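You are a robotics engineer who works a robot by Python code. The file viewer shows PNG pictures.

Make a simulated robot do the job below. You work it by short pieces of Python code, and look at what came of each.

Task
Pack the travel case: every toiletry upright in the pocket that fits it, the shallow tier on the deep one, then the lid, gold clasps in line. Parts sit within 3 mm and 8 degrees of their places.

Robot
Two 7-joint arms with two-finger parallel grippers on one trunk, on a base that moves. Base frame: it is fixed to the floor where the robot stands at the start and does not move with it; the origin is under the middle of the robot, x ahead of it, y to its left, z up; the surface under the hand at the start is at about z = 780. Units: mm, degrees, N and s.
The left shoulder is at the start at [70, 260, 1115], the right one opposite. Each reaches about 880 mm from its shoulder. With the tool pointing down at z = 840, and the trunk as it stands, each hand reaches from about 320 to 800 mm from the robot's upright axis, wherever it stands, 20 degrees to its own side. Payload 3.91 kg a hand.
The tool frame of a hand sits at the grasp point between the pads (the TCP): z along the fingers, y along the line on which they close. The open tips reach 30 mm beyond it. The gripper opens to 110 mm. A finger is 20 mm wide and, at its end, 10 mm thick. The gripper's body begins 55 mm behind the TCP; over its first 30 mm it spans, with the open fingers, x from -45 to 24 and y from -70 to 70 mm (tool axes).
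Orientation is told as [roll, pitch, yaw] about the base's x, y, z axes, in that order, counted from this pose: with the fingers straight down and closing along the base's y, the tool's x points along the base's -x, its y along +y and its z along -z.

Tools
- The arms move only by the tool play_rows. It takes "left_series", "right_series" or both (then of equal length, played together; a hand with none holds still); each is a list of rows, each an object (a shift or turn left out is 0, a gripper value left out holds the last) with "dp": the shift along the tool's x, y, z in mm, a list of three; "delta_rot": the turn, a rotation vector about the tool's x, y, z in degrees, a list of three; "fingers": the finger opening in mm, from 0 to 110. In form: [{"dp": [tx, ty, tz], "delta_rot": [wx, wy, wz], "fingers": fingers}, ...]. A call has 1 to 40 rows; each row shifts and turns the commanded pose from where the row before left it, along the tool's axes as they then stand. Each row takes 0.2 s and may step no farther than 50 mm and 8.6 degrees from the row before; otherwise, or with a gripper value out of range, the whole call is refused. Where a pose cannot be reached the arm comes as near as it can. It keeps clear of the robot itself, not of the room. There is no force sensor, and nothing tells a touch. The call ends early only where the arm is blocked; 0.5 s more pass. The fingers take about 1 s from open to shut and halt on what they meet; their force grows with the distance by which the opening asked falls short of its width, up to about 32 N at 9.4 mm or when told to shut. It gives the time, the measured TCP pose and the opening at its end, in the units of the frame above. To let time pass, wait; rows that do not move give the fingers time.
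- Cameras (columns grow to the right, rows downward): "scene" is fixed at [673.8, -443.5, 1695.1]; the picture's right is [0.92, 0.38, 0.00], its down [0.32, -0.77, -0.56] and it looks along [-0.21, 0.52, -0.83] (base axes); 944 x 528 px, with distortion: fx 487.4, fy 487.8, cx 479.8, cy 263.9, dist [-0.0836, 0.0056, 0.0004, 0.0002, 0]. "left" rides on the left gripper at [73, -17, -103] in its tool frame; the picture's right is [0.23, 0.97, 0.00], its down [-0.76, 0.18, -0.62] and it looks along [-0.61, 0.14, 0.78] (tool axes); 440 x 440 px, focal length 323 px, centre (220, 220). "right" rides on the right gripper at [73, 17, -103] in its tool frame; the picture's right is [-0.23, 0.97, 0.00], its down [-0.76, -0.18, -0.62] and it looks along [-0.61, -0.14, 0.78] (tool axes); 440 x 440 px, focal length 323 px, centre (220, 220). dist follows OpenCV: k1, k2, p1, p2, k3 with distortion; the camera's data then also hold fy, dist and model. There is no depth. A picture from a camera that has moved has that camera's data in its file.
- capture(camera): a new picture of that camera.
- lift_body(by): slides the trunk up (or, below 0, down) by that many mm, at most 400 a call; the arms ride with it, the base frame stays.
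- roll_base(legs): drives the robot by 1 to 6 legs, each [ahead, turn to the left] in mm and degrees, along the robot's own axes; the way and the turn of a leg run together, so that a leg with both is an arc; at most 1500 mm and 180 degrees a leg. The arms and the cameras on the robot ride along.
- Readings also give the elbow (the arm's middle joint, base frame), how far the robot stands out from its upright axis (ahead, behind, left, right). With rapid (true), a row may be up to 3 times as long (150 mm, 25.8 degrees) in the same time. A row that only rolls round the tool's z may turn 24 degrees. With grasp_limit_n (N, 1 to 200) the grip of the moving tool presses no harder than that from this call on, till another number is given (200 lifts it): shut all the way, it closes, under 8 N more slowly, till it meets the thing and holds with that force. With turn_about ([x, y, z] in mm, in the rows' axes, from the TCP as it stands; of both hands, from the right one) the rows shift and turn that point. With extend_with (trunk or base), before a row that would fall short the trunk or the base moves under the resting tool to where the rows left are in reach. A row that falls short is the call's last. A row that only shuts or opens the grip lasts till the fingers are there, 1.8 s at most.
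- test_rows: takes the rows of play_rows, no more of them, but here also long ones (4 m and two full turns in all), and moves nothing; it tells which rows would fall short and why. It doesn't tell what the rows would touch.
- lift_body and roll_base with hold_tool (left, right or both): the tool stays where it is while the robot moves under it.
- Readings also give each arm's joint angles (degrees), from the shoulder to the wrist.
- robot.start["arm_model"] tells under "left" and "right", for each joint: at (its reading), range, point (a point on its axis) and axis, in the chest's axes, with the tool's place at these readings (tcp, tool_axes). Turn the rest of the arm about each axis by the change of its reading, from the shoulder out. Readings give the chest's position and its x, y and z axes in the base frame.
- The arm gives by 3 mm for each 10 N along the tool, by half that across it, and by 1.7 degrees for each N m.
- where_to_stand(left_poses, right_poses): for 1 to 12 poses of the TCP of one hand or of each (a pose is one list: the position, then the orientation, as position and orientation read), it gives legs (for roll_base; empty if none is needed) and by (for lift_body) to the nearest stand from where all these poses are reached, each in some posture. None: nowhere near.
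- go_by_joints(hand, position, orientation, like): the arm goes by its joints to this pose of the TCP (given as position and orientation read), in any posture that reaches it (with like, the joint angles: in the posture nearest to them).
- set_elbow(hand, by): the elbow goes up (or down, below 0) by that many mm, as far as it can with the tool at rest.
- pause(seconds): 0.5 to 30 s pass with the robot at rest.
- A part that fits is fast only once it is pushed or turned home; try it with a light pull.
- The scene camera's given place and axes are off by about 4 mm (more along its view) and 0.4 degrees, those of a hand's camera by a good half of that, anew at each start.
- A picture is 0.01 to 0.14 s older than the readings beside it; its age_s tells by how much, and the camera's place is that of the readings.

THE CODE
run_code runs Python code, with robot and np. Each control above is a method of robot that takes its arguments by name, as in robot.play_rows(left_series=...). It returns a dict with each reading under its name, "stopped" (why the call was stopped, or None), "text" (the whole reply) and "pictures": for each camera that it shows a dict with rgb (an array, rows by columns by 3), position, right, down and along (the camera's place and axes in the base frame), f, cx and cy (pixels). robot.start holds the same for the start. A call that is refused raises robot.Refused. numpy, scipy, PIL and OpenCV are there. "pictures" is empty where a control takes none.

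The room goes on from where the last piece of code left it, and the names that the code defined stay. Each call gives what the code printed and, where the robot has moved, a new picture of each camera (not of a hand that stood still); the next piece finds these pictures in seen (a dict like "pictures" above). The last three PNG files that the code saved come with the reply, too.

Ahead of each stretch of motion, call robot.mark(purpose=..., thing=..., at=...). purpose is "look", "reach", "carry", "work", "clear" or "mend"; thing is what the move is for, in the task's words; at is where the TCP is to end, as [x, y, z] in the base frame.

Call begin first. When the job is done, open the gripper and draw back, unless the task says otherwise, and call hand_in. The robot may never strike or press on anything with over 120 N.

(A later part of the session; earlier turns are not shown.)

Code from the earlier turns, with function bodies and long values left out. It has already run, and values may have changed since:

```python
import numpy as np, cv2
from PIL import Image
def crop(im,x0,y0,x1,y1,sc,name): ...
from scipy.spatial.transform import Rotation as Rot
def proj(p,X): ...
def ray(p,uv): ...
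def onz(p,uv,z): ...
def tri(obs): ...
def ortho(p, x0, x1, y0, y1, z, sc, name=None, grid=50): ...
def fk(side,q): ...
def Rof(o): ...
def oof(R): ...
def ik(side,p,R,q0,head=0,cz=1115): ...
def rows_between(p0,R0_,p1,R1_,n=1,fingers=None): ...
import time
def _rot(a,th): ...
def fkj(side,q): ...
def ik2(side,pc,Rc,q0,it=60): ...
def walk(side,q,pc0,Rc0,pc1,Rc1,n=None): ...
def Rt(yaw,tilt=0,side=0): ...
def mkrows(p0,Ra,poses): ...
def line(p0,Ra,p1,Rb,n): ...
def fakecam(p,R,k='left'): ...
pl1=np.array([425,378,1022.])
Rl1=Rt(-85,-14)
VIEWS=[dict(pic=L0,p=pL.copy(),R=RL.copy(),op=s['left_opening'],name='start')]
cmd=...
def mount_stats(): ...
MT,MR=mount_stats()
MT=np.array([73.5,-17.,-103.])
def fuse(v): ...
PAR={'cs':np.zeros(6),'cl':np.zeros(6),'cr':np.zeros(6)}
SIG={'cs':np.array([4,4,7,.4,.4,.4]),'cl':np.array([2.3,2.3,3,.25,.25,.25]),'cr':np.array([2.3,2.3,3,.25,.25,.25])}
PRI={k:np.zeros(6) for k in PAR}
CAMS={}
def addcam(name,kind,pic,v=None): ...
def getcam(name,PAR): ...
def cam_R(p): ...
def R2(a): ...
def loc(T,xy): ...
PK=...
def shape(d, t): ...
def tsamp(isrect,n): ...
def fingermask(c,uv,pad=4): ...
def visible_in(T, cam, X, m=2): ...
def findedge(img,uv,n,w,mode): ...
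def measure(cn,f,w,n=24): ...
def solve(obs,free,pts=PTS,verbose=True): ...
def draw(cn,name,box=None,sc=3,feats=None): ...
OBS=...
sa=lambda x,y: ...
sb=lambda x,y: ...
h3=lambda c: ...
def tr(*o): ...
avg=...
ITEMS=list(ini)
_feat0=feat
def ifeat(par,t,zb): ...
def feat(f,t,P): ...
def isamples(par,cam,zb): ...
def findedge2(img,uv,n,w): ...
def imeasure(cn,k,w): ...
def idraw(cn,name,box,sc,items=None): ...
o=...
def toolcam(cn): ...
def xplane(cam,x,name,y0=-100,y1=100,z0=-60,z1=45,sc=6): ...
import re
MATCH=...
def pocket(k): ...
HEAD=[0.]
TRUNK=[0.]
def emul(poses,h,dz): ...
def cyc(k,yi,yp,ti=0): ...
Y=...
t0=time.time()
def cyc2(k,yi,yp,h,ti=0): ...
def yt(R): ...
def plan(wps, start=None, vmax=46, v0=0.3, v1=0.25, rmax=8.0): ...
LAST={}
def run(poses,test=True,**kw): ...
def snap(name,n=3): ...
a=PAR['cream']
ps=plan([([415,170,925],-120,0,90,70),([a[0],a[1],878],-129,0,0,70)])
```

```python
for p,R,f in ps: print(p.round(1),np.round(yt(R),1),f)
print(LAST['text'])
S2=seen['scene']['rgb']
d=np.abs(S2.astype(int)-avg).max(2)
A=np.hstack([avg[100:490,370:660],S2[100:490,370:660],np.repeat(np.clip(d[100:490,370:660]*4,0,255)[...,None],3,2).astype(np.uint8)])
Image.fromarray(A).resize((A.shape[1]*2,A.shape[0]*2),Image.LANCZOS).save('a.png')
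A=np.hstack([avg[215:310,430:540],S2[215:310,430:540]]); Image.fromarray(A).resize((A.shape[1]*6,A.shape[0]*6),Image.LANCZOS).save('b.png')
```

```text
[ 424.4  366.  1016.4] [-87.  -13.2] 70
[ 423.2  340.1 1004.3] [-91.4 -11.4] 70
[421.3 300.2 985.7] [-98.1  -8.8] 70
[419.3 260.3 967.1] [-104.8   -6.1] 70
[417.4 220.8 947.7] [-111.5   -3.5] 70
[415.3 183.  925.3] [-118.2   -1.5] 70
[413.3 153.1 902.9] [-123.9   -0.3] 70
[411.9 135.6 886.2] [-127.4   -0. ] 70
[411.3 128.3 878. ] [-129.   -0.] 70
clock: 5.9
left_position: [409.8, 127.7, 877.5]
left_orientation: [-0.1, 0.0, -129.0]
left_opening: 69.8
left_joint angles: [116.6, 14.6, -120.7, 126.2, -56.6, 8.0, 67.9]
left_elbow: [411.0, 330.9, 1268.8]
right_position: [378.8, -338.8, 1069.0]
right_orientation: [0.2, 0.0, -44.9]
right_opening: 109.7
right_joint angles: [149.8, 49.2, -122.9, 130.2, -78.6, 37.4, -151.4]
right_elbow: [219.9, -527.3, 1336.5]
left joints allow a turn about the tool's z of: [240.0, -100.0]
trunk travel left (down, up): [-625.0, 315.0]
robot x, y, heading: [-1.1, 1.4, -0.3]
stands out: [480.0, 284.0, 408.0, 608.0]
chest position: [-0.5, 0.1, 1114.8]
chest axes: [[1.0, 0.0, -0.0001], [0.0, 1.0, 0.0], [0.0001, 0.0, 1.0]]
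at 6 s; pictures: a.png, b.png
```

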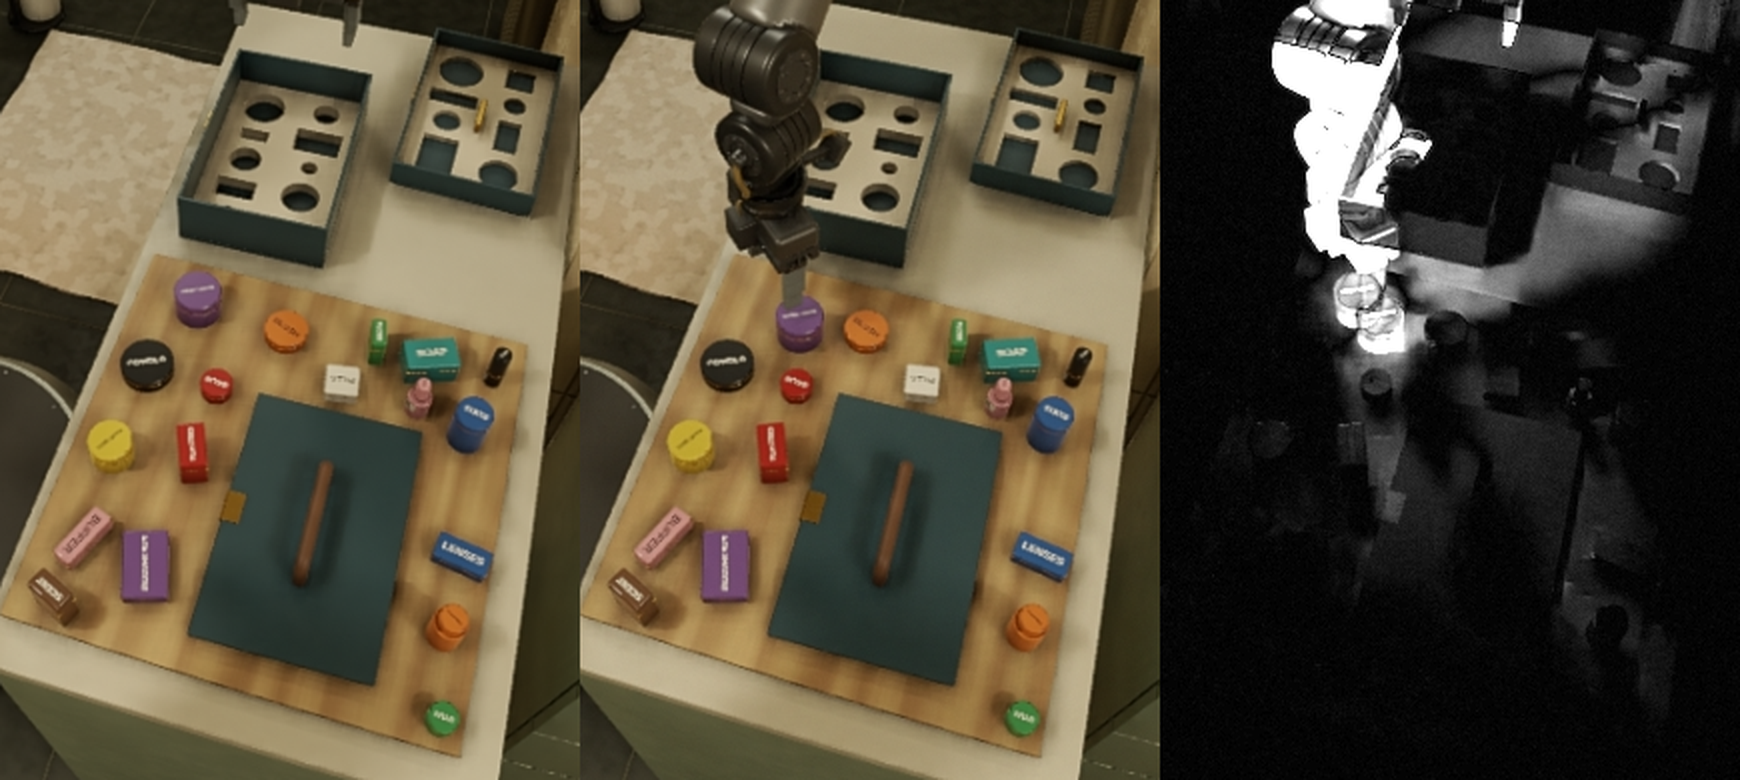

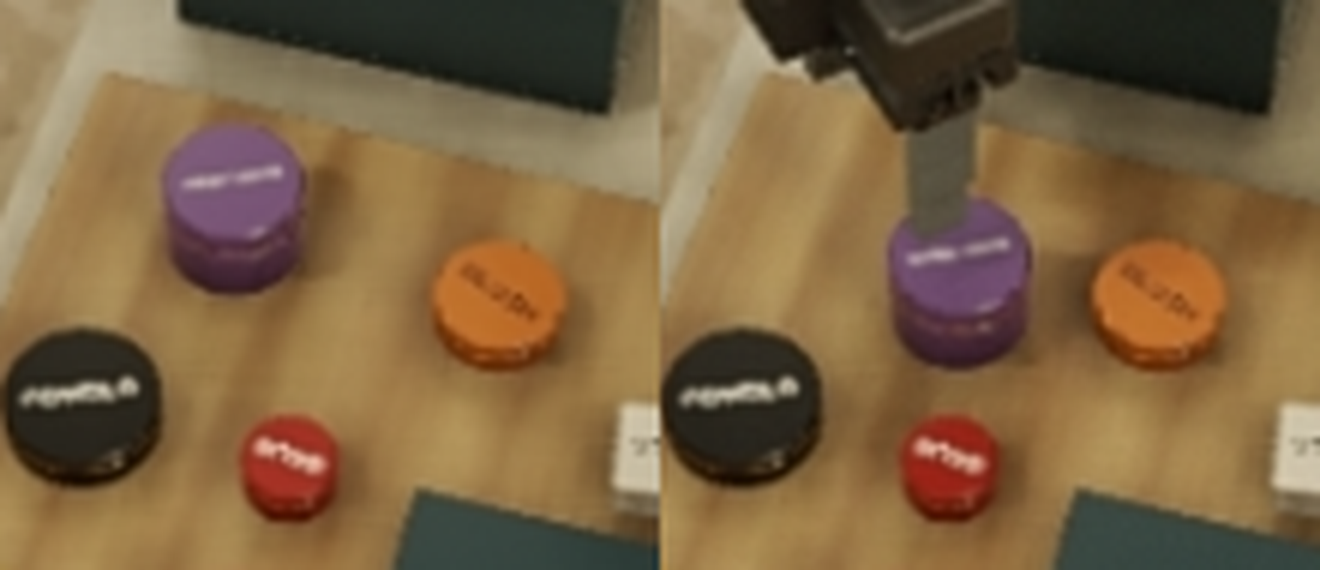

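```python
addcam('S2','cs',seen['scene'])
PAR['cream'][:2]=onz(getcam('S2',PAR),[480.3-.5,258-.5],823)[0][:2]; PRI['cream']=PAR['cream'].copy(); print(PAR['cream'])
bc=onz(getcam('S',PAR),[sa(*x)[1] for x in((42,750),(352,30),(1095,210),(960,1033))],784); print(bc.round(1))
lc=onz(getcam('S',PAR),[sa(*x)[1] for x in((416,790),(557,307),(884,382),(790,891))],797); print(lc.round(1))
def rectfrom(c): 
    e=(c[3]-c[0]+c[2]-c[1])[:2]/2; g=(c[1]-c[0]+c[2]-c[3])[:2]/2
    return np.r_[c.mean(0)[:2],np.degrees(np.arctan2(-g[0],g[1])),np.linalg.norm(e),np.linalg.norm(g)]
PAR['B']=rectfrom(bc); PAR['Lid']=np.r_[rectfrom(lc),797.]; print(PAR['B'],PAR['Lid'])
PAR['fin']=np.array([10.,30.]); PRI['fin']=PAR['fin'].copy(); SIG['fin']=np.array([.5,.3])
def feat(f,t,P):
    if f in ITEMS: return ifeat(P[f],t,P['zb'][0])
    if f in('B','Lid'):
        a=P[f]; xy,n=shape(a[3:5],t); Q=R2(a[2]); return np.c_[xy@Q.T+a[:2],np.full(len(t),P['zb'][0] if f=='B' else a[5])],np.c_[n@Q.T,np.zeros(len(t))]
    return _feat0(f,t,P)
def rmeasure(cn,f,w,n=120):
    c=CAMS[cn]; cam=getcam(cn,PAR); t=(np.arange(n)+.5)/n; X,N=feat(f,t,PAR)
    ok=(((X-cam['position'])@cam['along'])>30)&(((cam['position']-X)*N).sum(1)<0)
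    uv=proj(cam,X); tg=proj(cam,X+np.c_[-N[:,1],N[:,0],N[:,2]]*.5)-uv; nn=np.c_[tg[:,1],-tg[:,0]]; nn/=np.linalg.norm(nn,axis=1,keepdims=True)
    H,W=c['img'].shape[:2]; ok&=(uv[:,0]>w)&(uv[:,0]<W-w-1)&(uv[:,1]>w)&(uv[:,1]<H-w-1)&fingermask(c,uv)
    if c['kind']=='cr': ok&=(uv[:,1]<235)&~((uv[:,0]>343)&(uv[:,1]>108))&~((uv[:,0]<115)&(uv[:,1]>165))
    if ok.sum()<3: return None
    d=findedge2(c['img'],uv[ok],nn[ok],w); g=~np.isnan(d)
    if g.sum()<3: return None
    return dict(cam=cn,f=f,t=t[ok][g],m=(uv[ok]+nn[ok]*d[:,None])[g],n=nn[ok][g])
# finger silhouette edges, in the tool frame
def fpts(op,P):
    hw,tip=P['fin']; X=[];T=[]
    for sg in(1,-1):
        for z in np.linspace(-30,20,8): X.append([-hw,sg*op/2,z]);T.append([0,0,1])
        for x in np.linspace(-6,6,6): X.append([x,sg*op/2,tip]);T.append([1,0,0])
        for y in np.linspace(2,5,3): X.append([hw,sg*(op/2+y),tip]);T.append([0,1,0])
    return np.array(X,float),np.array(T,float)
def tcam(P):
    d=P['cl']; Rc=Rot.from_rotvec(np.radians(d[3:])).as_matrix()@MR
    return dict(position=MT+MR.T@d[:3],Rc=Rc,right=Rc[0],down=Rc[1],along=Rc[2],f=323.,cx=219.5,cy=219.5)
def fmeasure(cn,w):
    c=CAMS[cn]; cam=tcam(PAR); X,T=fpts(c['op'],PAR); uv=proj(cam,X); g=proj(cam,X+T*.5)-uv; nn=np.c_[g[:,1],-g[:,0]]; nn/=np.linalg.norm(nn,axis=1,keepdims=True)
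    d=findedge2(c['img'],uv,nn,w); ok=~np.isnan(d); return dict(op=c['op'],ok=ok,m=uv+nn*np.nan_to_num(d)[:,None],n=nn,d=d)
FOBS=[]
from scipy.sparse import lil_matrix
def solve(obs,free,fobs=(),verbose=True,nf=8):
    idx=np.cumsum([0]+[len(PAR[k]) for k in free]); x0=np.concatenate([PAR[k] for k in free]); sl={k:slice(idx[i],idx[i+1]) for i,k in enumerate(free)}
    def deps(o):
        f=o['f']; d=[CAMS[o['cam']]['kind'],'v'+o['cam']]
        if f in PK: d+=[f,PK[f][0]]
        elif ':' in f: d+=[f.split(':')[0],'dim']
        else: d+=[f,'zb']
        return d
    blocks=[(deps(o),o) for o in obs]+[(['cl','fin'],o) for o in fobs]
    def res(o,P,cc):
        if 'op' in o: return ((proj(tcam(P),fpts(o['op'],P)[0])-o['m'])*o['n']).sum(1)[o['ok']]
        if o['cam'] not in cc: cc[o['cam']]=getcam(o['cam'],P)
        return ((proj(cc[o['cam']],feat(o['f'],o['t'],P)[0])-o['m'])*o['n']).sum(1)
    sg=[(1.5 if 'op' in o else o.get('sg',2.0 if o['f'] in ITEMS else .7)) for _,o in blocks]
    for it in range(nf):
        cc={}; r0=[res(o,PAR,cc) for _,o in blocks]; off=np.cumsum([0]+[len(a) for a in r0]); J=np.zeros((off[-1],idx[-1]))
        for k in free:
            bl=[i for i,(d,_) in enumerate(blocks) if k in d]
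            for j in range(len(PAR[k])):
                P=dict(PAR); P[k]=PAR[k].copy(); P[k][j]+=1e-3; c2={}
                for i in bl: J[off[i]:off[i+1],sl[k].start+j]=(res(blocks[i][1],P,c2)-r0[i])/1e-3
        r=np.concatenate(r0); W=np.concatenate([np.full(len(a),1/q**2) for a,q in zip(r0,sg)])/(1+(r/(1.5 if it<2 else .6))**2)
        A=J.T@(J*W[:,None])+np.eye(idx[-1])*1e-3; b=-J.T@(W*r)
        for k in free:
            if k in SIG: A[sl[k],sl[k]]+=np.diag(1/SIG[k]**2); b[sl[k]]-=(PAR[k]-PRI[k])/SIG[k]**2
        dx=np.linalg.solve(A,b)
        for k in free: PAR[k]=PAR[k]+dx[sl[k]]
        if it>=2 and abs(dx).max()<.02: break
    sd=np.sqrt(np.diag(np.linalg.inv(A)))
    if verbose:
        for cn in list(CAMS)+[None]:
            a=[r0[i] for i,(_,o) in enumerate(blocks) if o.get('cam')==cn]
            if a: a=np.concatenate(a); print(cn,len(a),'%.2f'%np.median(abs(a)),end='; ')
        print()
    return {k:sd[sl[k]] for k in free}
PAIRS=[('S',k) for k in ITEMS if k!='cream']+[('S2','cream')]+[('R0',k) for k in('powder','wax','plast','buffer','eye','scent')]+[('L0',k) for k in('floss','soap','pills','polish','blue')]+[('cream_pre',k) for k in('cream','powder','balm','blush')]
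for k in ITEMS:
    if k not in('polish','orange') and len(PAR[k])==5: PRI[k][3:]=PAR[MATCH[k]][2]-3; SIG[k][3:]=1.5
    if len(PAR[k])==6: PRI[k][4:]=np.sort(PAR[MATCH[k]][2:])[::-1]-3; SIG[k][4:]=1.5
t0=time.time()
for w in(7,5,3.5,2.5,2):
    IOBS=[o for cn,k in PAIRS if (o:=imeasure(cn,k,min(w,2.2) if cn[0]=='S' else w if cn=='cream_pre' else min(w,4)))]
    ROBS=[o for cn in('S','R0','L0','cream_pre') for f in('B','Lid') if (o:=rmeasure(cn,f,min(w,3) if cn=='S' else w))]
    FOBS=[fmeasure(cn,max(w,3)) for cn in('L0','L1','cream_pre')]
    sd=solve(OBS+IOBS+ROBS,['cs','cl','cr','vL0','vL1','vcream_pre','D','Sh','dim','zb','B','Lid','fin']+list(PK)+ITEMS,FOBS)
print(time.time()-t0)
for k in ['cs','cl','cr','vL0','vL1','vcream_pre','D','Sh','dim','zb','B','Lid','fin']+ITEMS: print(k,PAR[k].round(2),sd[k].round(2))
idraw('cream_pre','a.png',(0,0,440,320),3); idraw('R0','b.png',(60,0,440,240),3); idraw('L0','c.png',(0,0,140,190),5)
```

```text
[448.26295415 106.37700933  39.71948596  49.715868    51.29589364]
[[ 373.5 -265.4  784. ]
 [ 334.3  183.5  784. ]
 [ 771.4  223.   784. ]
 [ 811.3 -226.3  784. ]]
[[ 547.3 -218.5  797. ]
 [ 516.2   45.6  797. ]
 [ 689.9   67.   797. ]
 [ 721.5 -198.1  797. ]]
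[572.61859481 -21.31930481   5.02925237 439.2573977  450.80616065] [618.73650879 -75.97978249   6.75929199 175.22220694 266.43695291
 797.        ]
S 1624 0.17; R0 352 0.34; L0 383 0.17; L1 364 0.07; cream_pre 153 1.55; S2 55 0.18; None 95 0.35; 
S 1632 0.17; R0 351 0.33; L0 376 0.16; L1 364 0.07; cream_pre 157 0.72; S2 54 0.24; None 96 0.36; 
S 1632 0.16; R0 350 0.30; L0 375 0.14; L1 364 0.07; cream_pre 157 0.45; S2 54 0.23; None 96 0.38; 
S 1633 0.16; R0 349 0.28; L0 376 0.14; L1 364 0.07; cream_pre 155 0.38; S2 54 0.23; None 95 0.39; 
S 1631 0.16; R0 342 0.27; L0 377 0.14; L1 364 0.07; cream_pre 153 0.34; S2 54 0.24; None 95 0.38; 
7.521426439285278
cs [ 0.46 -0.21  1.67  0.29 -0.03 -0.5 ] [2.11 2.07 2.51 0.11 0.11 0.1 ]
cl [ 0.25 -0.78  3.22 -0.08 -0.    0.02] [0.3  0.37 0.42 0.1  0.1  0.08]
cr [ 0.64 -0.69  6.7  -0.01 -0.05  0.05] [1.49 1.41 1.41 0.19 0.19 0.17]
vL0 [ 0.12 -0.11  0.12 -0.02 -0.01  0.01] [0.41 0.42 0.39 0.06 0.05 0.05]
vL1 [ 0.02  0.1  -0.21  0.01 -0.   -0.01] [0.4  0.42 0.41 0.06 0.05 0.06]
vcream_pre [ 0.01  0.09  0.1   0.01  0.01 -0.01] [0.41 0.41 0.42 0.06 0.06 0.06]
D [422.94 362.01   5.95 802.53 850.29] [0.43 0.58 0.13 0.98 1.14]
Sh [638.83 533.27   3.06 796.64 818.23] [0.81 0.95 0.21 1.1  1.43]
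dim [167.73 257.6  176.37 266.44] [0.47 0.72 0.59 1.42]
zb [785.83] [1.06]
B [571.89 -20.86   4.74 440.92 451.08] [0.68 0.95 0.12 1.34 1.54]
Lid [618.38 -76.31   6.31 176.52 268.14 797.28] [ 0.93  1.5   0.16  4.34 22.43 21.86]
fin [ 9.71 29.95] [0.16 0.29]
cream [447.02 106.17  39.96  49.68  51.02] [0.48 0.74 1.12 0.71 0.51]
blush [516.08 130.62  17.91  45.36  46.39] [0.69 0.75 1.39 0.94 0.88]
floss [615.18 147.32  43.87 106.45  32.38  14.39] [0.75 0.81 1.35 2.12 0.84 0.67]
soap [673.7  148.67  33.4   24.83  55.35  35.24] [0.91 0.92 1.43 2.25 1.04 0.98]
lip [744.08 160.52  56.52  16.88  16.59] [1.16 1.94 3.04 1.25 1.24]
powder [392.55  34.48  17.36  56.39  57.4 ] [0.67 0.86 0.88 0.64 0.55]
balm [471.13  38.29  18.12  32.9   33.59] [0.71 0.98 1.09 0.93 0.83]
pills [594.31  90.98  17.53  13.13  34.67  34.05] [0.89 0.93 1.57 2.78 1.02 1.13]
polish [676.65  95.84  53.64  25.16  14.62] [0.87 0.94 1.3  0.99 1.1 ]
blue [733.08  81.63  55.02  35.84  36.53] [1.06 1.34 2.53 1.08 1.11]
wax [401.02 -72.46  34.88  43.25  44.49] [0.86 1.03 1.76 1.01 0.69]
plast [481.58 -49.28  43.3  115.4   46.47  26.54] [0.91 1.03 1.57 2.1  0.84 0.88]
buffer [ 415.96 -168.43   20.52   73.04   60.04   20.57] [0.94 1.22 1.64 1.77 0.81 0.8 ]
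eye [ 483.76 -171.16   17.56  113.17   66.28   42.58] [1.   1.22 1.57 1.39 0.8  0.87]
scent [ 421.09 -236.75   53.3   -19.3    38.1    20.  ] [1.01 1.38 1.46 2.11 0.77 0.75]
lens [761.57 -49.99  18.57  -4.41  52.66  25.91] [1.32 1.73 3.55 3.44 1.15 1.22]
orange [ 766.99 -123.27   44.82   34.38   26.8 ] [1.39 2.06 4.59 1.81 1.34]
green [ 784.38 -203.81   17.65   25.82   25.77] [1.5  1.76 4.47 1.24 1.13]
at 6 s; pictures: a.png, b.png, c.png
```

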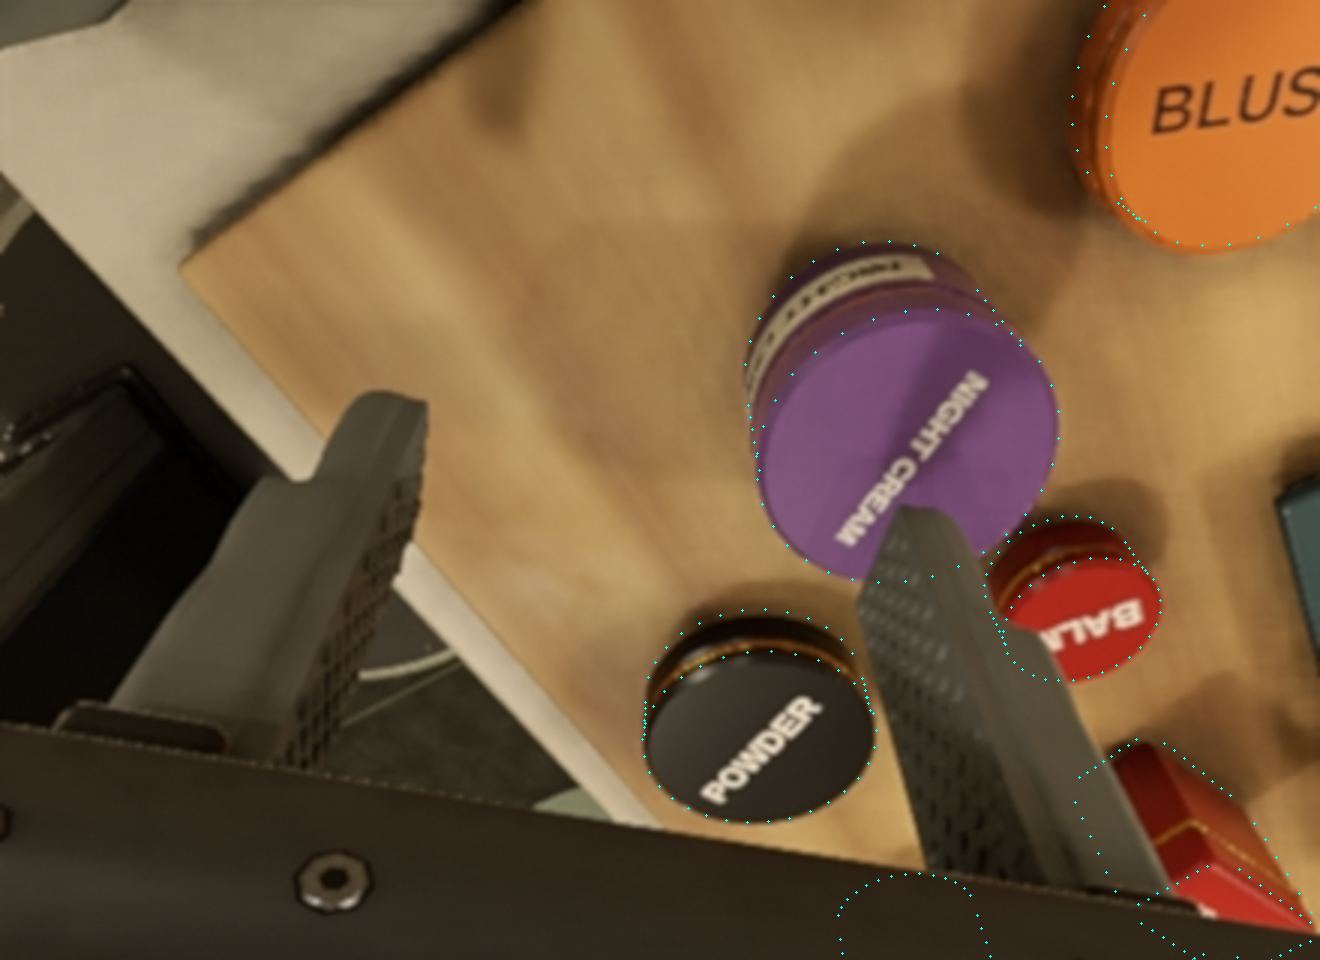

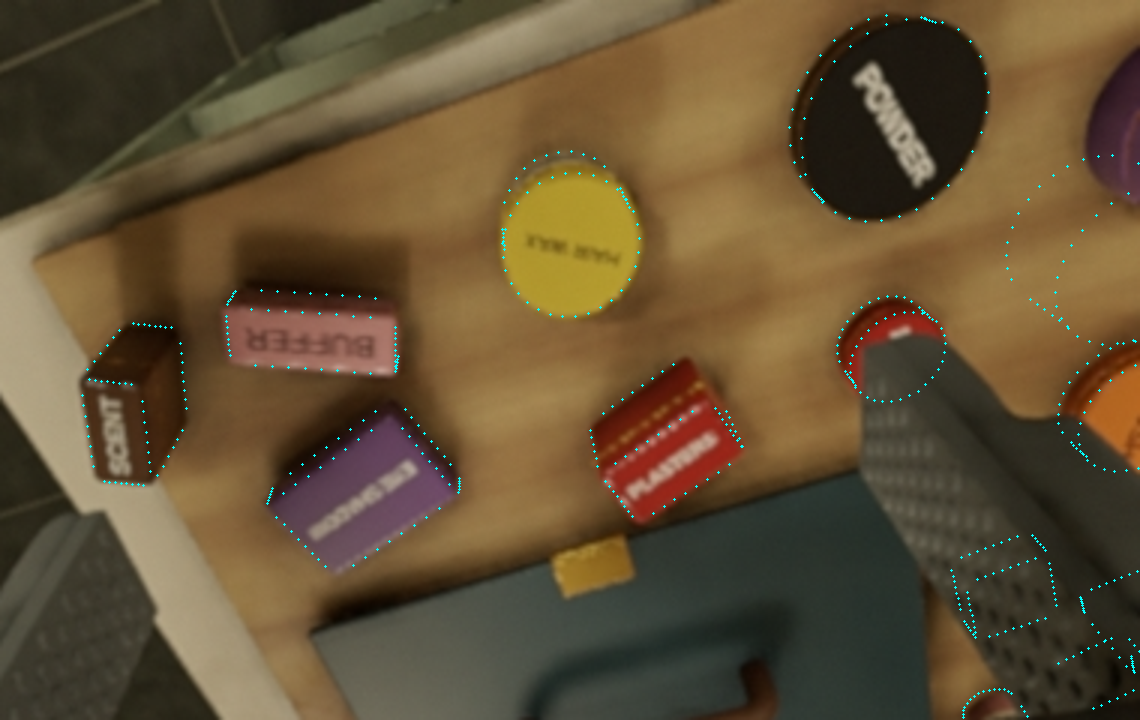

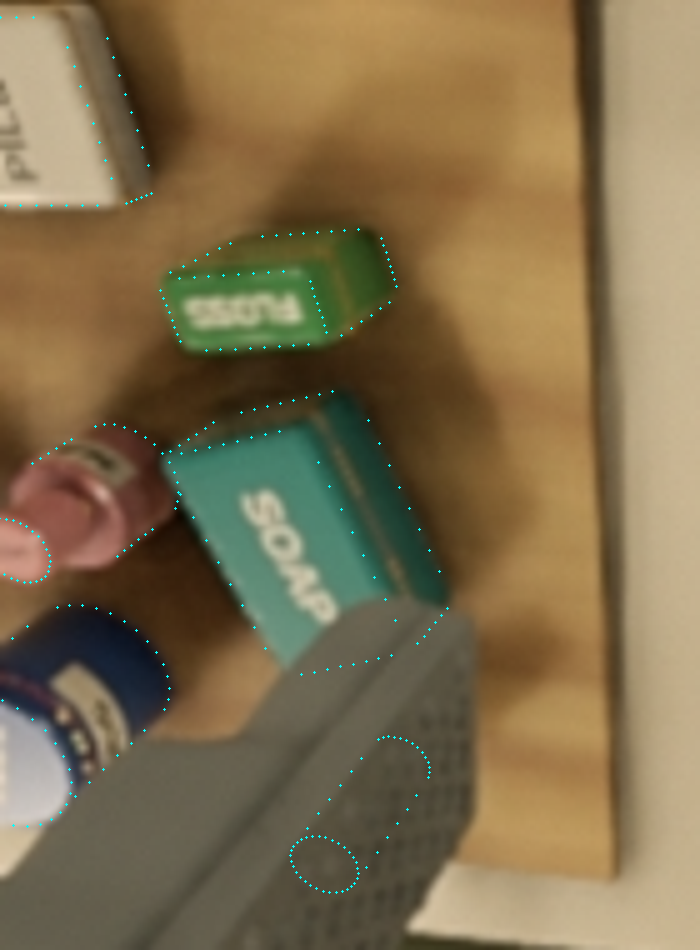

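```python
def toolpose(cn):
    cam=getcam(cn,PAR); tc=tcam(PAR); R=cam['Rc'].T@tc['Rc']; return cam['position']-R@tc['position'],R
def sync(cn):
    p,R=toolpose(cn); print('sync',(p-cmd[0]).round(2),np.degrees(Rot.from_matrix(R@cmd[1].T).as_rotvec()).round(2)); cmd[0]=p; cmd[1]=R
def fingers(f): return (cmd[0].copy(),cmd[1].copy(),f)
sync('cream_pre')
a=PAR['cream']; zg=841
ps=plan([([a[0],a[1],872],-129,0,14,70),([a[0],a[1],zg],-129,0,0,70)],vmax=30)
ps.append((ps[-1][0],ps[-1][1],0))
robot.mark(purpose='reach',thing='night cream jar',at=[a[0],a[1],zg])
run(ps,grasp_limit_n=14); v=snap('cream_g')
idraw('cream_g','a.png',(60,0,380,260),4,['cream'])
```

```text
sync [-1.4  -1.34 -0.46] [0.1  0.05 0.03]
6 rows; stopped None pos [450.2 105.7 839.4] err [ 3.2 -0.5 -1.6] [-0.28 -0.03  0.2 ] open 51.3 q [111, 11, -124, 115, -55, 7, 62]
at 9 s; pictures: scene, left, a.png
```

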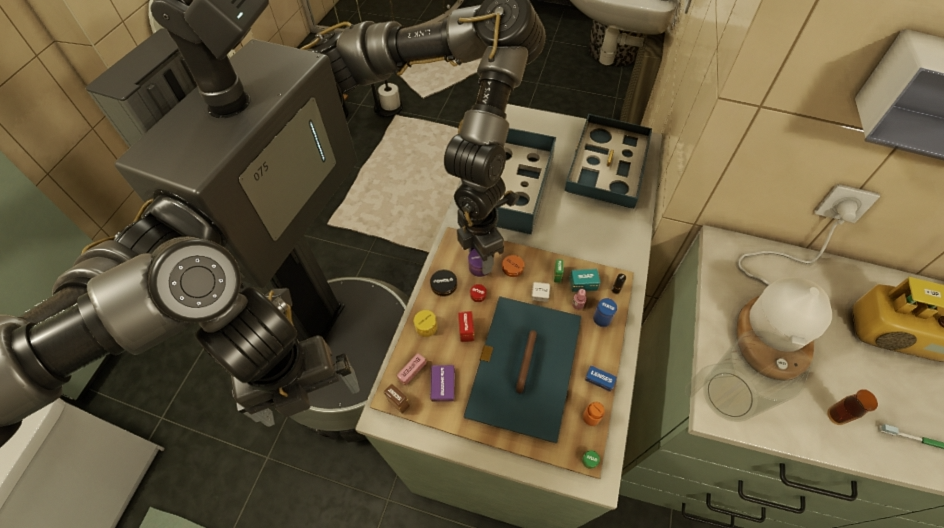

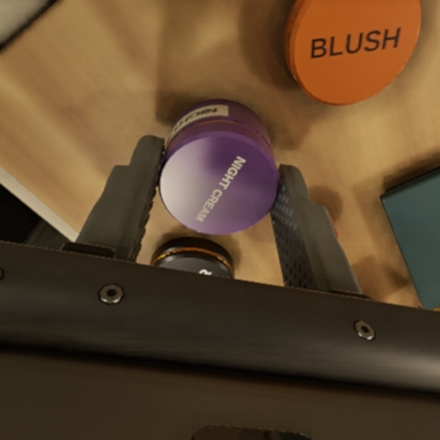

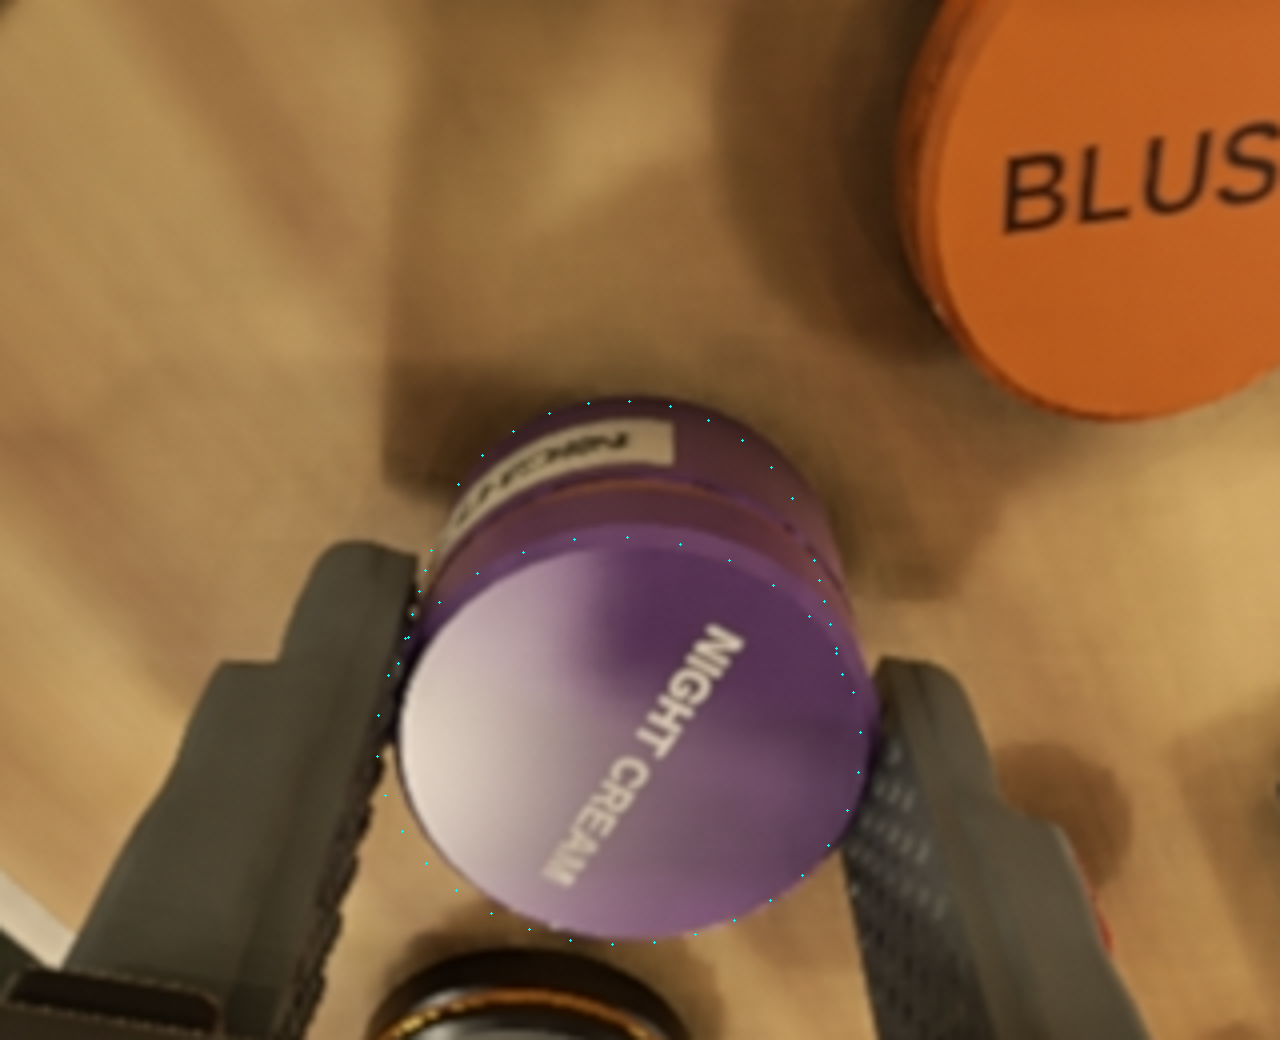

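```python
def pj(v,head=None):
    P,R,_,_=fkj('left',v['q']); return P
for v in VIEWS:
    print(v['name'],'read',v['p'],'cam-derived',(v['pic']['position']-cam_R(v['pic']).T@MR@MT).round(1),'fk',(pj(v)+[-.4,0,1115]).round(1) if 'q' in v else '')
import copy
def refit_view(cn,items,ws=(4,3,2),extra=()):
    for w in ws:
        ob=[o for k in items if (o:=imeasure(cn,k,w))]+[o for f in('B','Lid') if (o:=rmeasure(cn,f,w))]
        solve(ob,['v'+cn],verbose=False)
    return ob
ob=refit_view('cream_g',['blush','powder']); print(PAR['vcream_g'].round(2),toolpose('cream_g')[0].round(1))
def fit_held(cn,k,ws=(5,3,2,1.5),sig=None):
    PRI[k]=PAR[k].copy(); SIG[k]=sig if sig is not None else (np.array([5,5,1,.7,.7]) if len(PAR[k])==5 else np.array([5,5,1,5,.7,.7]))
    for w in ws:
        o=imeasure(cn,k,w); o['sg']=1.; sd=solve([o],[k],verbose=False)
    p,R=toolpose(cn); b=R.T@(np.r_[PAR[k][:2],PAR['zb']]-p)
    print(k,PAR[k].round(2),'sd',sd[k].round(2),'bottom in tool',b.round(2)); return b
b=fit_held('cream_g','cream'); idraw('cream_g','a.png',(60,0,440,260),3,['cream','blush','powder'])
```

```text
start read [ 565.1  323.1 1106.3] cam-derived [ 564.   323.6 1106.6] fk 
deep read [ 425.7  377.4 1021.2] cam-derived [ 425.2  377.8 1021. ] fk 
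cream_pre read [409.8 127.7 877.5] cam-derived [410.2 126.5 877.5] fk [409.8 127.7 878.7]
cream_g read [450.2 105.7 839.4] cam-derived [448.4 108.4 841.8] fk [447.9 107.3 841.8]
[-0.22 -0.18 -0.02 -0.01  0.02  0.01] [449.2 107.2 840.5]
cream [447.99 104.76  38.39  49.71  50.  ] sd [0.26 0.38 0.65 0.46 0.34] bottom in tool [-2.52  0.49 54.7 ]
at 9 s; pictures: a.png
```

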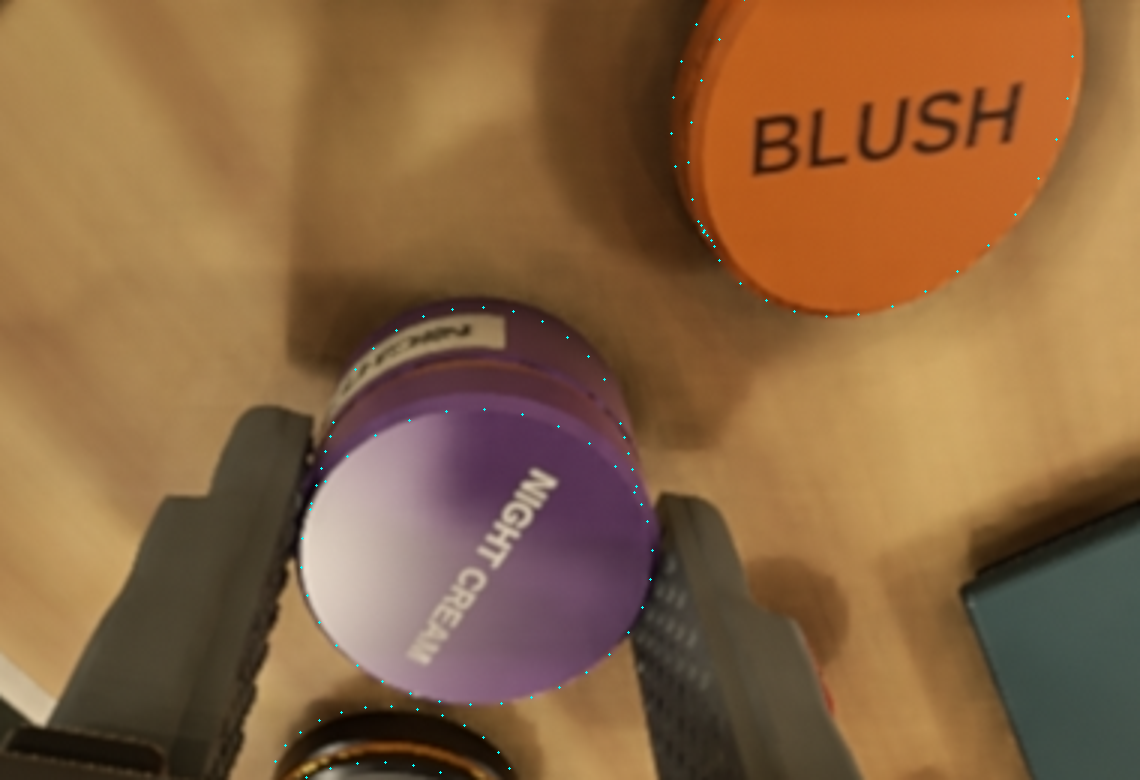

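```python
vp=VIEWS[2]; vg=VIEWS[3]
Rs=Rot.from_rotvec(np.radians([.1,.05,.03])).as_matrix()
cmd[0]=np.array([447.9,107.4,841.5]); cmd[1]=Rs.T@cmd[1]
vg['cmd']=[cmd[0].copy(),cmd[1].copy()]; vp['cmd'][0]=vp['cmd'][0]-[.7,.1,0]; VIEWS[1]['cmd']=[pl1-[.5,.1,0],Rl1]
def fuse(v):
    Rc=cam_R(v['pic']).T@MR; Rs_=[v['R'],Rc]+([v['cmd'][1]] if v.get('cmd') else [])
    R=Rot.from_matrix(Rs_).mean().as_matrix()
    ps=[v['p'],v['pic']['position']-R@MT]; w=[1/1.1**2,1/.9**2]
    if v.get('cmd'): ps.append(v['cmd'][0]); w.append(1/.6**2)
    return np.average(ps,0,w),R
def recam(v,name=None):
    name=name or v['name']; addcam(name,'cl',v['pic'],v); SIG['v'+name]=np.array([.55,.55,.55,.08,.08,.08])
for v,n in zip(VIEWS,('L0','L1','cream_pre','cream_g')): v['name']=n; recam(v)
def snap(name,n=3):
    cs=[robot.capture(camera='left') for i in range(n)]; pic=dict(cs[-1]['pictures']['left'])
    pic['rgb']=np.mean([c['pictures']['left']['rgb'] for c in cs],0).round().astype(np.uint8); r=LAST
    v=dict(pic=pic,p=np.array(r['left_position']),R=Rof(r['left_orientation']),op=r['left_opening'],name=name,cmd=[cmd[0].copy(),cmd[1].copy()],q=r['left_joint angles'],chest=(np.array(r['chest position']),np.array(r['chest axes'])))
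    VIEWS.append(v); recam(v); return v
refit_view('cream_g',['blush','powder']); HB=fit_held('cream_g','cream')
pk_=pocket('d1'); R=Rt(-129); tgt=pk_+[0,0,7]-R@HB; print(pk_,tgt)
zc=851+HB[2]+14
ps=plan([([cmd[0][0],cmd[0][1],zc],-129,0,45),([tgt[0],tgt[1],zc],-129,0,22),(tgt,-129,0,0)])
for p,_,_ in ps: print(p.round(0),end=' ')
robot.mark(purpose='carry',thing='night cream jar',at=(tgt-[0,0,25]).tolist())
run(ps); v=snap('cream_h'); draw('cream_h','a.png')
```

```text
cream [447.71 105.73  39.78  50.26  50.37] sd [0.23 0.31 0.54 0.48 0.4 ] bottom in tool [-1.3   0.92 55.18]
[374.16381866 443.72505849 802.52567289] [374.26486875 445.31876186 864.70628793]
[448. 107. 854.] [448. 108. 882.] [443. 129. 916.] [434. 171. 920.] [425. 213. 920.] [416. 255. 920.] [407. 297. 920.] [398. 338. 920.] [388. 380. 920.] [379. 422. 920.] [374. 445. 899.] [374. 445. 875.] [374. 445. 865.] 13 rows; stopped None pos [374.1 446.2 865.8] err [-0.2  0.9  1.1] [-0.14 -0.02  0.2 ] open 51.3 q [128, 68, -137, 127, -74, 4, 15]
at 12 s; pictures: scene, left, a.png
```

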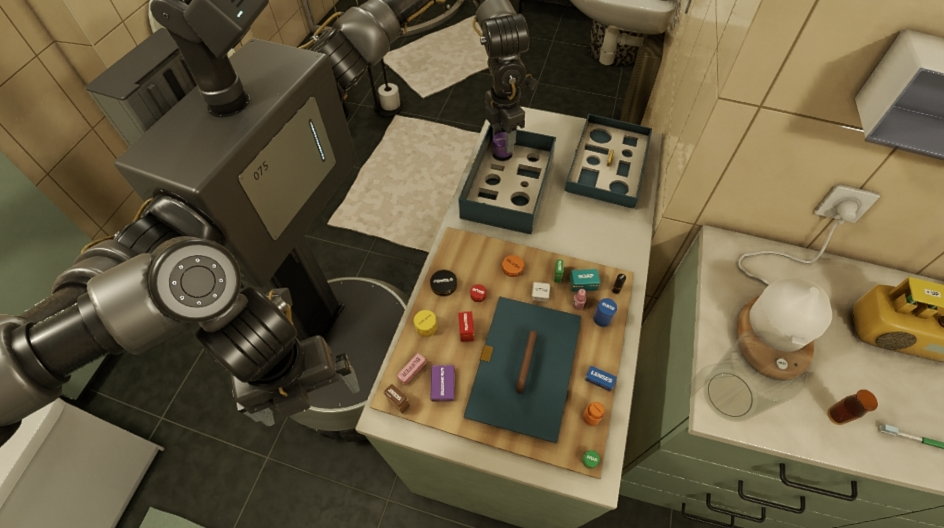

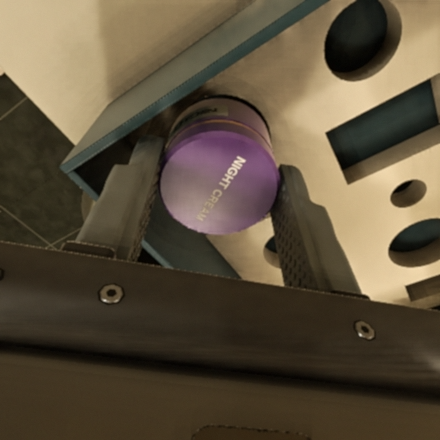

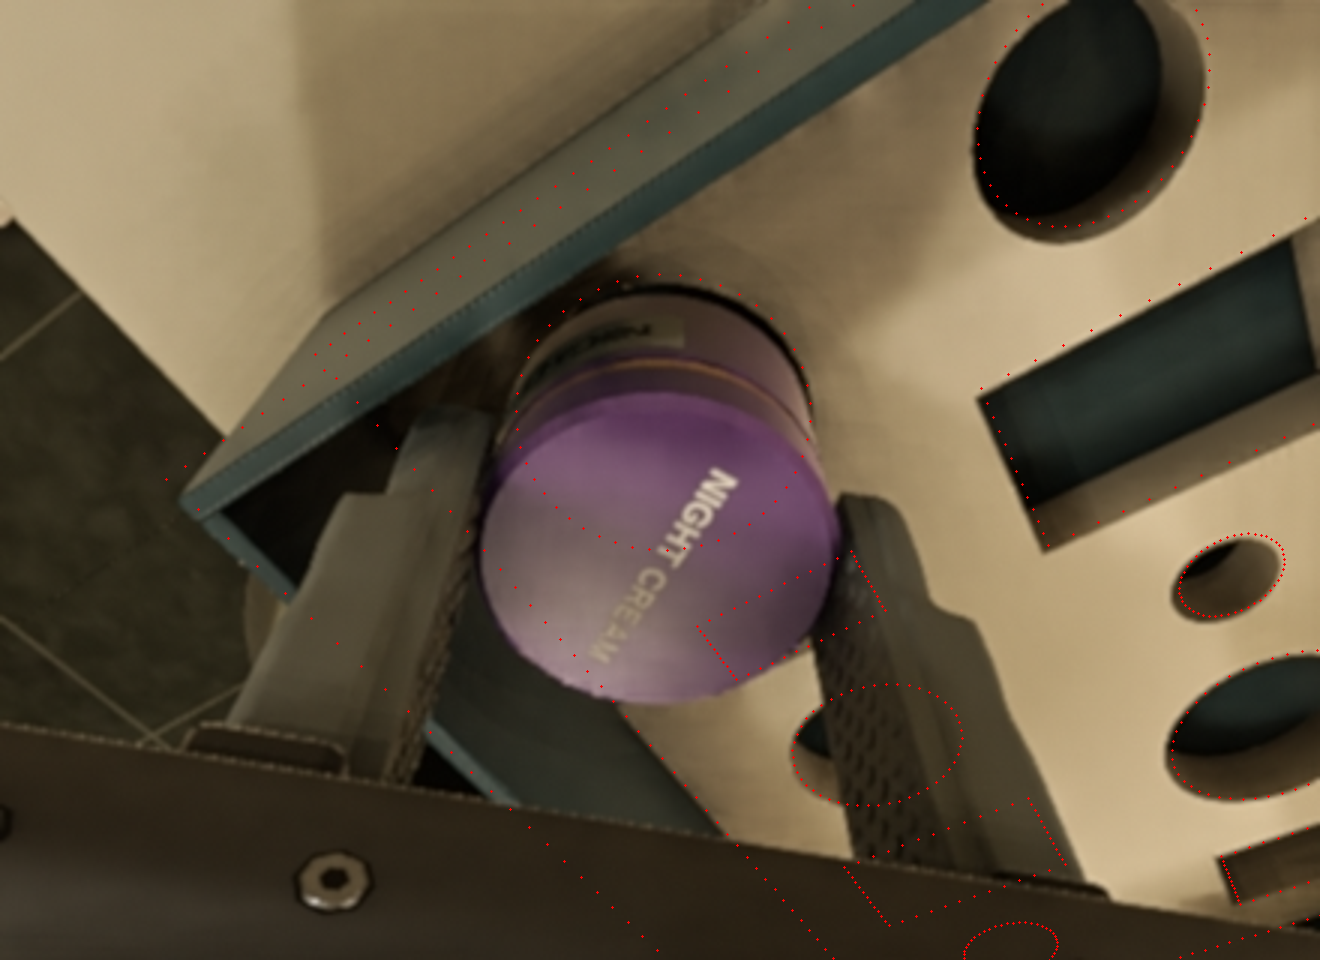

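```python
def hull_pts(par,zb):
    tt=np.arange(24)/24
    return np.vstack([ifeat(par,np.c_[tt,np.full(24,z)],zb)[0] for z in(0,.7,1)])
PLACED={}
def set_occl(cn,held=None):
    cam=getcam(cn,PAR); m=np.zeros((440,440),np.uint8)
    for k,(par,zb) in PLACED.items():
        X=hull_pts(par,zb)
        if (((X-cam['position'])@cam['along'])>20).all(): cv2.fillConvexPoly(m,cv2.convexHull(np.clip(proj(cam,X),-3000,3000).astype(np.int32)),1)
    CAMS[cn]['occ_placed']=m.copy()
    if held is not None: cv2.fillConvexPoly(m,cv2.convexHull(proj(tcam(PAR),held).astype(np.int32)),1)
    CAMS[cn]['occ']=m
_fm0=fingermask
def fingermask(c,uv,pad=4):
    ok=_fm0(c,uv,pad)
    if 'occ' in c:
        m=cv2.dilate(c['occ'],np.ones((9,9),np.uint8)); u=np.clip(np.round(uv).astype(int),0,439); ok&=m[u[:,1],u[:,0]]==0
    return ok
def held_pts(cn,k):
    p,R=toolpose(cn); return (hull_pts(PAR[k],PAR['zb'][0])-p)@R
HP=held_pts('cream_g','cream'); set_occl('cream_h',HP)
# keep the observations of the jar before the grip apart
ITEMS.append('cream0'); PAR['cream0']=np.array([447.02,106.17,39.96,49.68,51.02]); PRI['cream0']=PAR['cream0'].copy(); SIG['cream0']=np.array([10,10,5,1.5,1.5])
for o in IOBS:
    if o['f']=='cream': o['f']='cream0'
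IOBS+= [o for k in('blush',) if (o:=imeasure('cream_g',k,2))]; ROBS+=[o for f in('B','Lid') if (o:=rmeasure('cream_g',f,2))]
def gfree(): return ['cs','cl','cr','D','Sh','dim','zb','B','Lid','fin']+['v'+n for n in CAMS if 'v'+n in PAR]+list(PK)+sorted({o['f'] for o in IOBS})
DF=[k for k in PK if k[0]=='d']+['D:ins','D:top']; SF=[k for k in PK if k[0]=='s']+['Sh:ins','Sh:top']
def add_tier_view(cn,feats,ws=(7,4,2.5)):
    global OBS
    for w in ws:
        OBS=[o for o in OBS if o['cam']!=cn]+[o for f in feats if (o:=measure(cn,f,w,32))]
        sd=solve(OBS+IOBS+ROBS,gfree(),FOBS,verbose=w==ws[-1],nf=4)
    return sd
sd=add_tier_view('cream_h',DF)
for k in ['cs','cl','D','Sh','dim','zb','fin','d1']+['v'+n for n in CAMS if 'v'+n in PAR]: print(k,PAR[k].round(2),sd[k].round(2))
draw('cream_h','a.png')
```

```text
S 1631 0.17; R0 342 0.28; L0 377 0.15; L1 364 0.11; cream_pre 153 0.35; S2 54 0.22; cream_g 33 0.30; cream_h 126 0.13; None 95 0.35; 
cs [ 1.4  -0.77  1.22  0.33  0.02 -0.36] [2.07 2.07 2.44 0.11 0.1  0.1 ]
cl [-0.26 -1.13  2.98  0.09 -0.18  0.12] [0.29 0.36 0.42 0.1  0.1  0.08]
D [422.59 361.11   6.08 803.15 850.77] [0.38 0.51 0.12 0.76 1.02]
Sh [637.96 533.04   3.22 797.28 818.73] [0.75 0.89 0.21 0.95 1.34]
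dim [167.54 257.57 176.34 266.51] [0.41 0.66 0.55 1.4 ]
zb [785.89] [0.97]
fin [ 9.6  29.92] [0.16 0.29]
d1 [-39.97  86.32  52.48] [0.27 0.39 0.36]
vL0 [-0.1  -0.55  0.14 -0.09  0.02  0.02] [0.48 0.49 0.45 0.07 0.06 0.07]
vL1 [-0.2   0.26  0.27  0.02  0.02 -0.01] [0.42 0.44 0.44 0.07 0.06 0.06]
vcream_pre [ 0.12  0.25  0.3   0.03  0.01 -0.02] [0.43 0.43 0.48 0.07 0.07 0.08]
vcream_g [-0.11  0.02  0.03  0.    0.01  0.  ] [0.45 0.46 0.52 0.08 0.08 0.08]
vcream_h [-0.07 -0.3  -1.2   0.04 -0.06  0.  ] [0.43 0.46 0.4  0.07 0.07 0.07]
at 12 s; pictures: a.png
```

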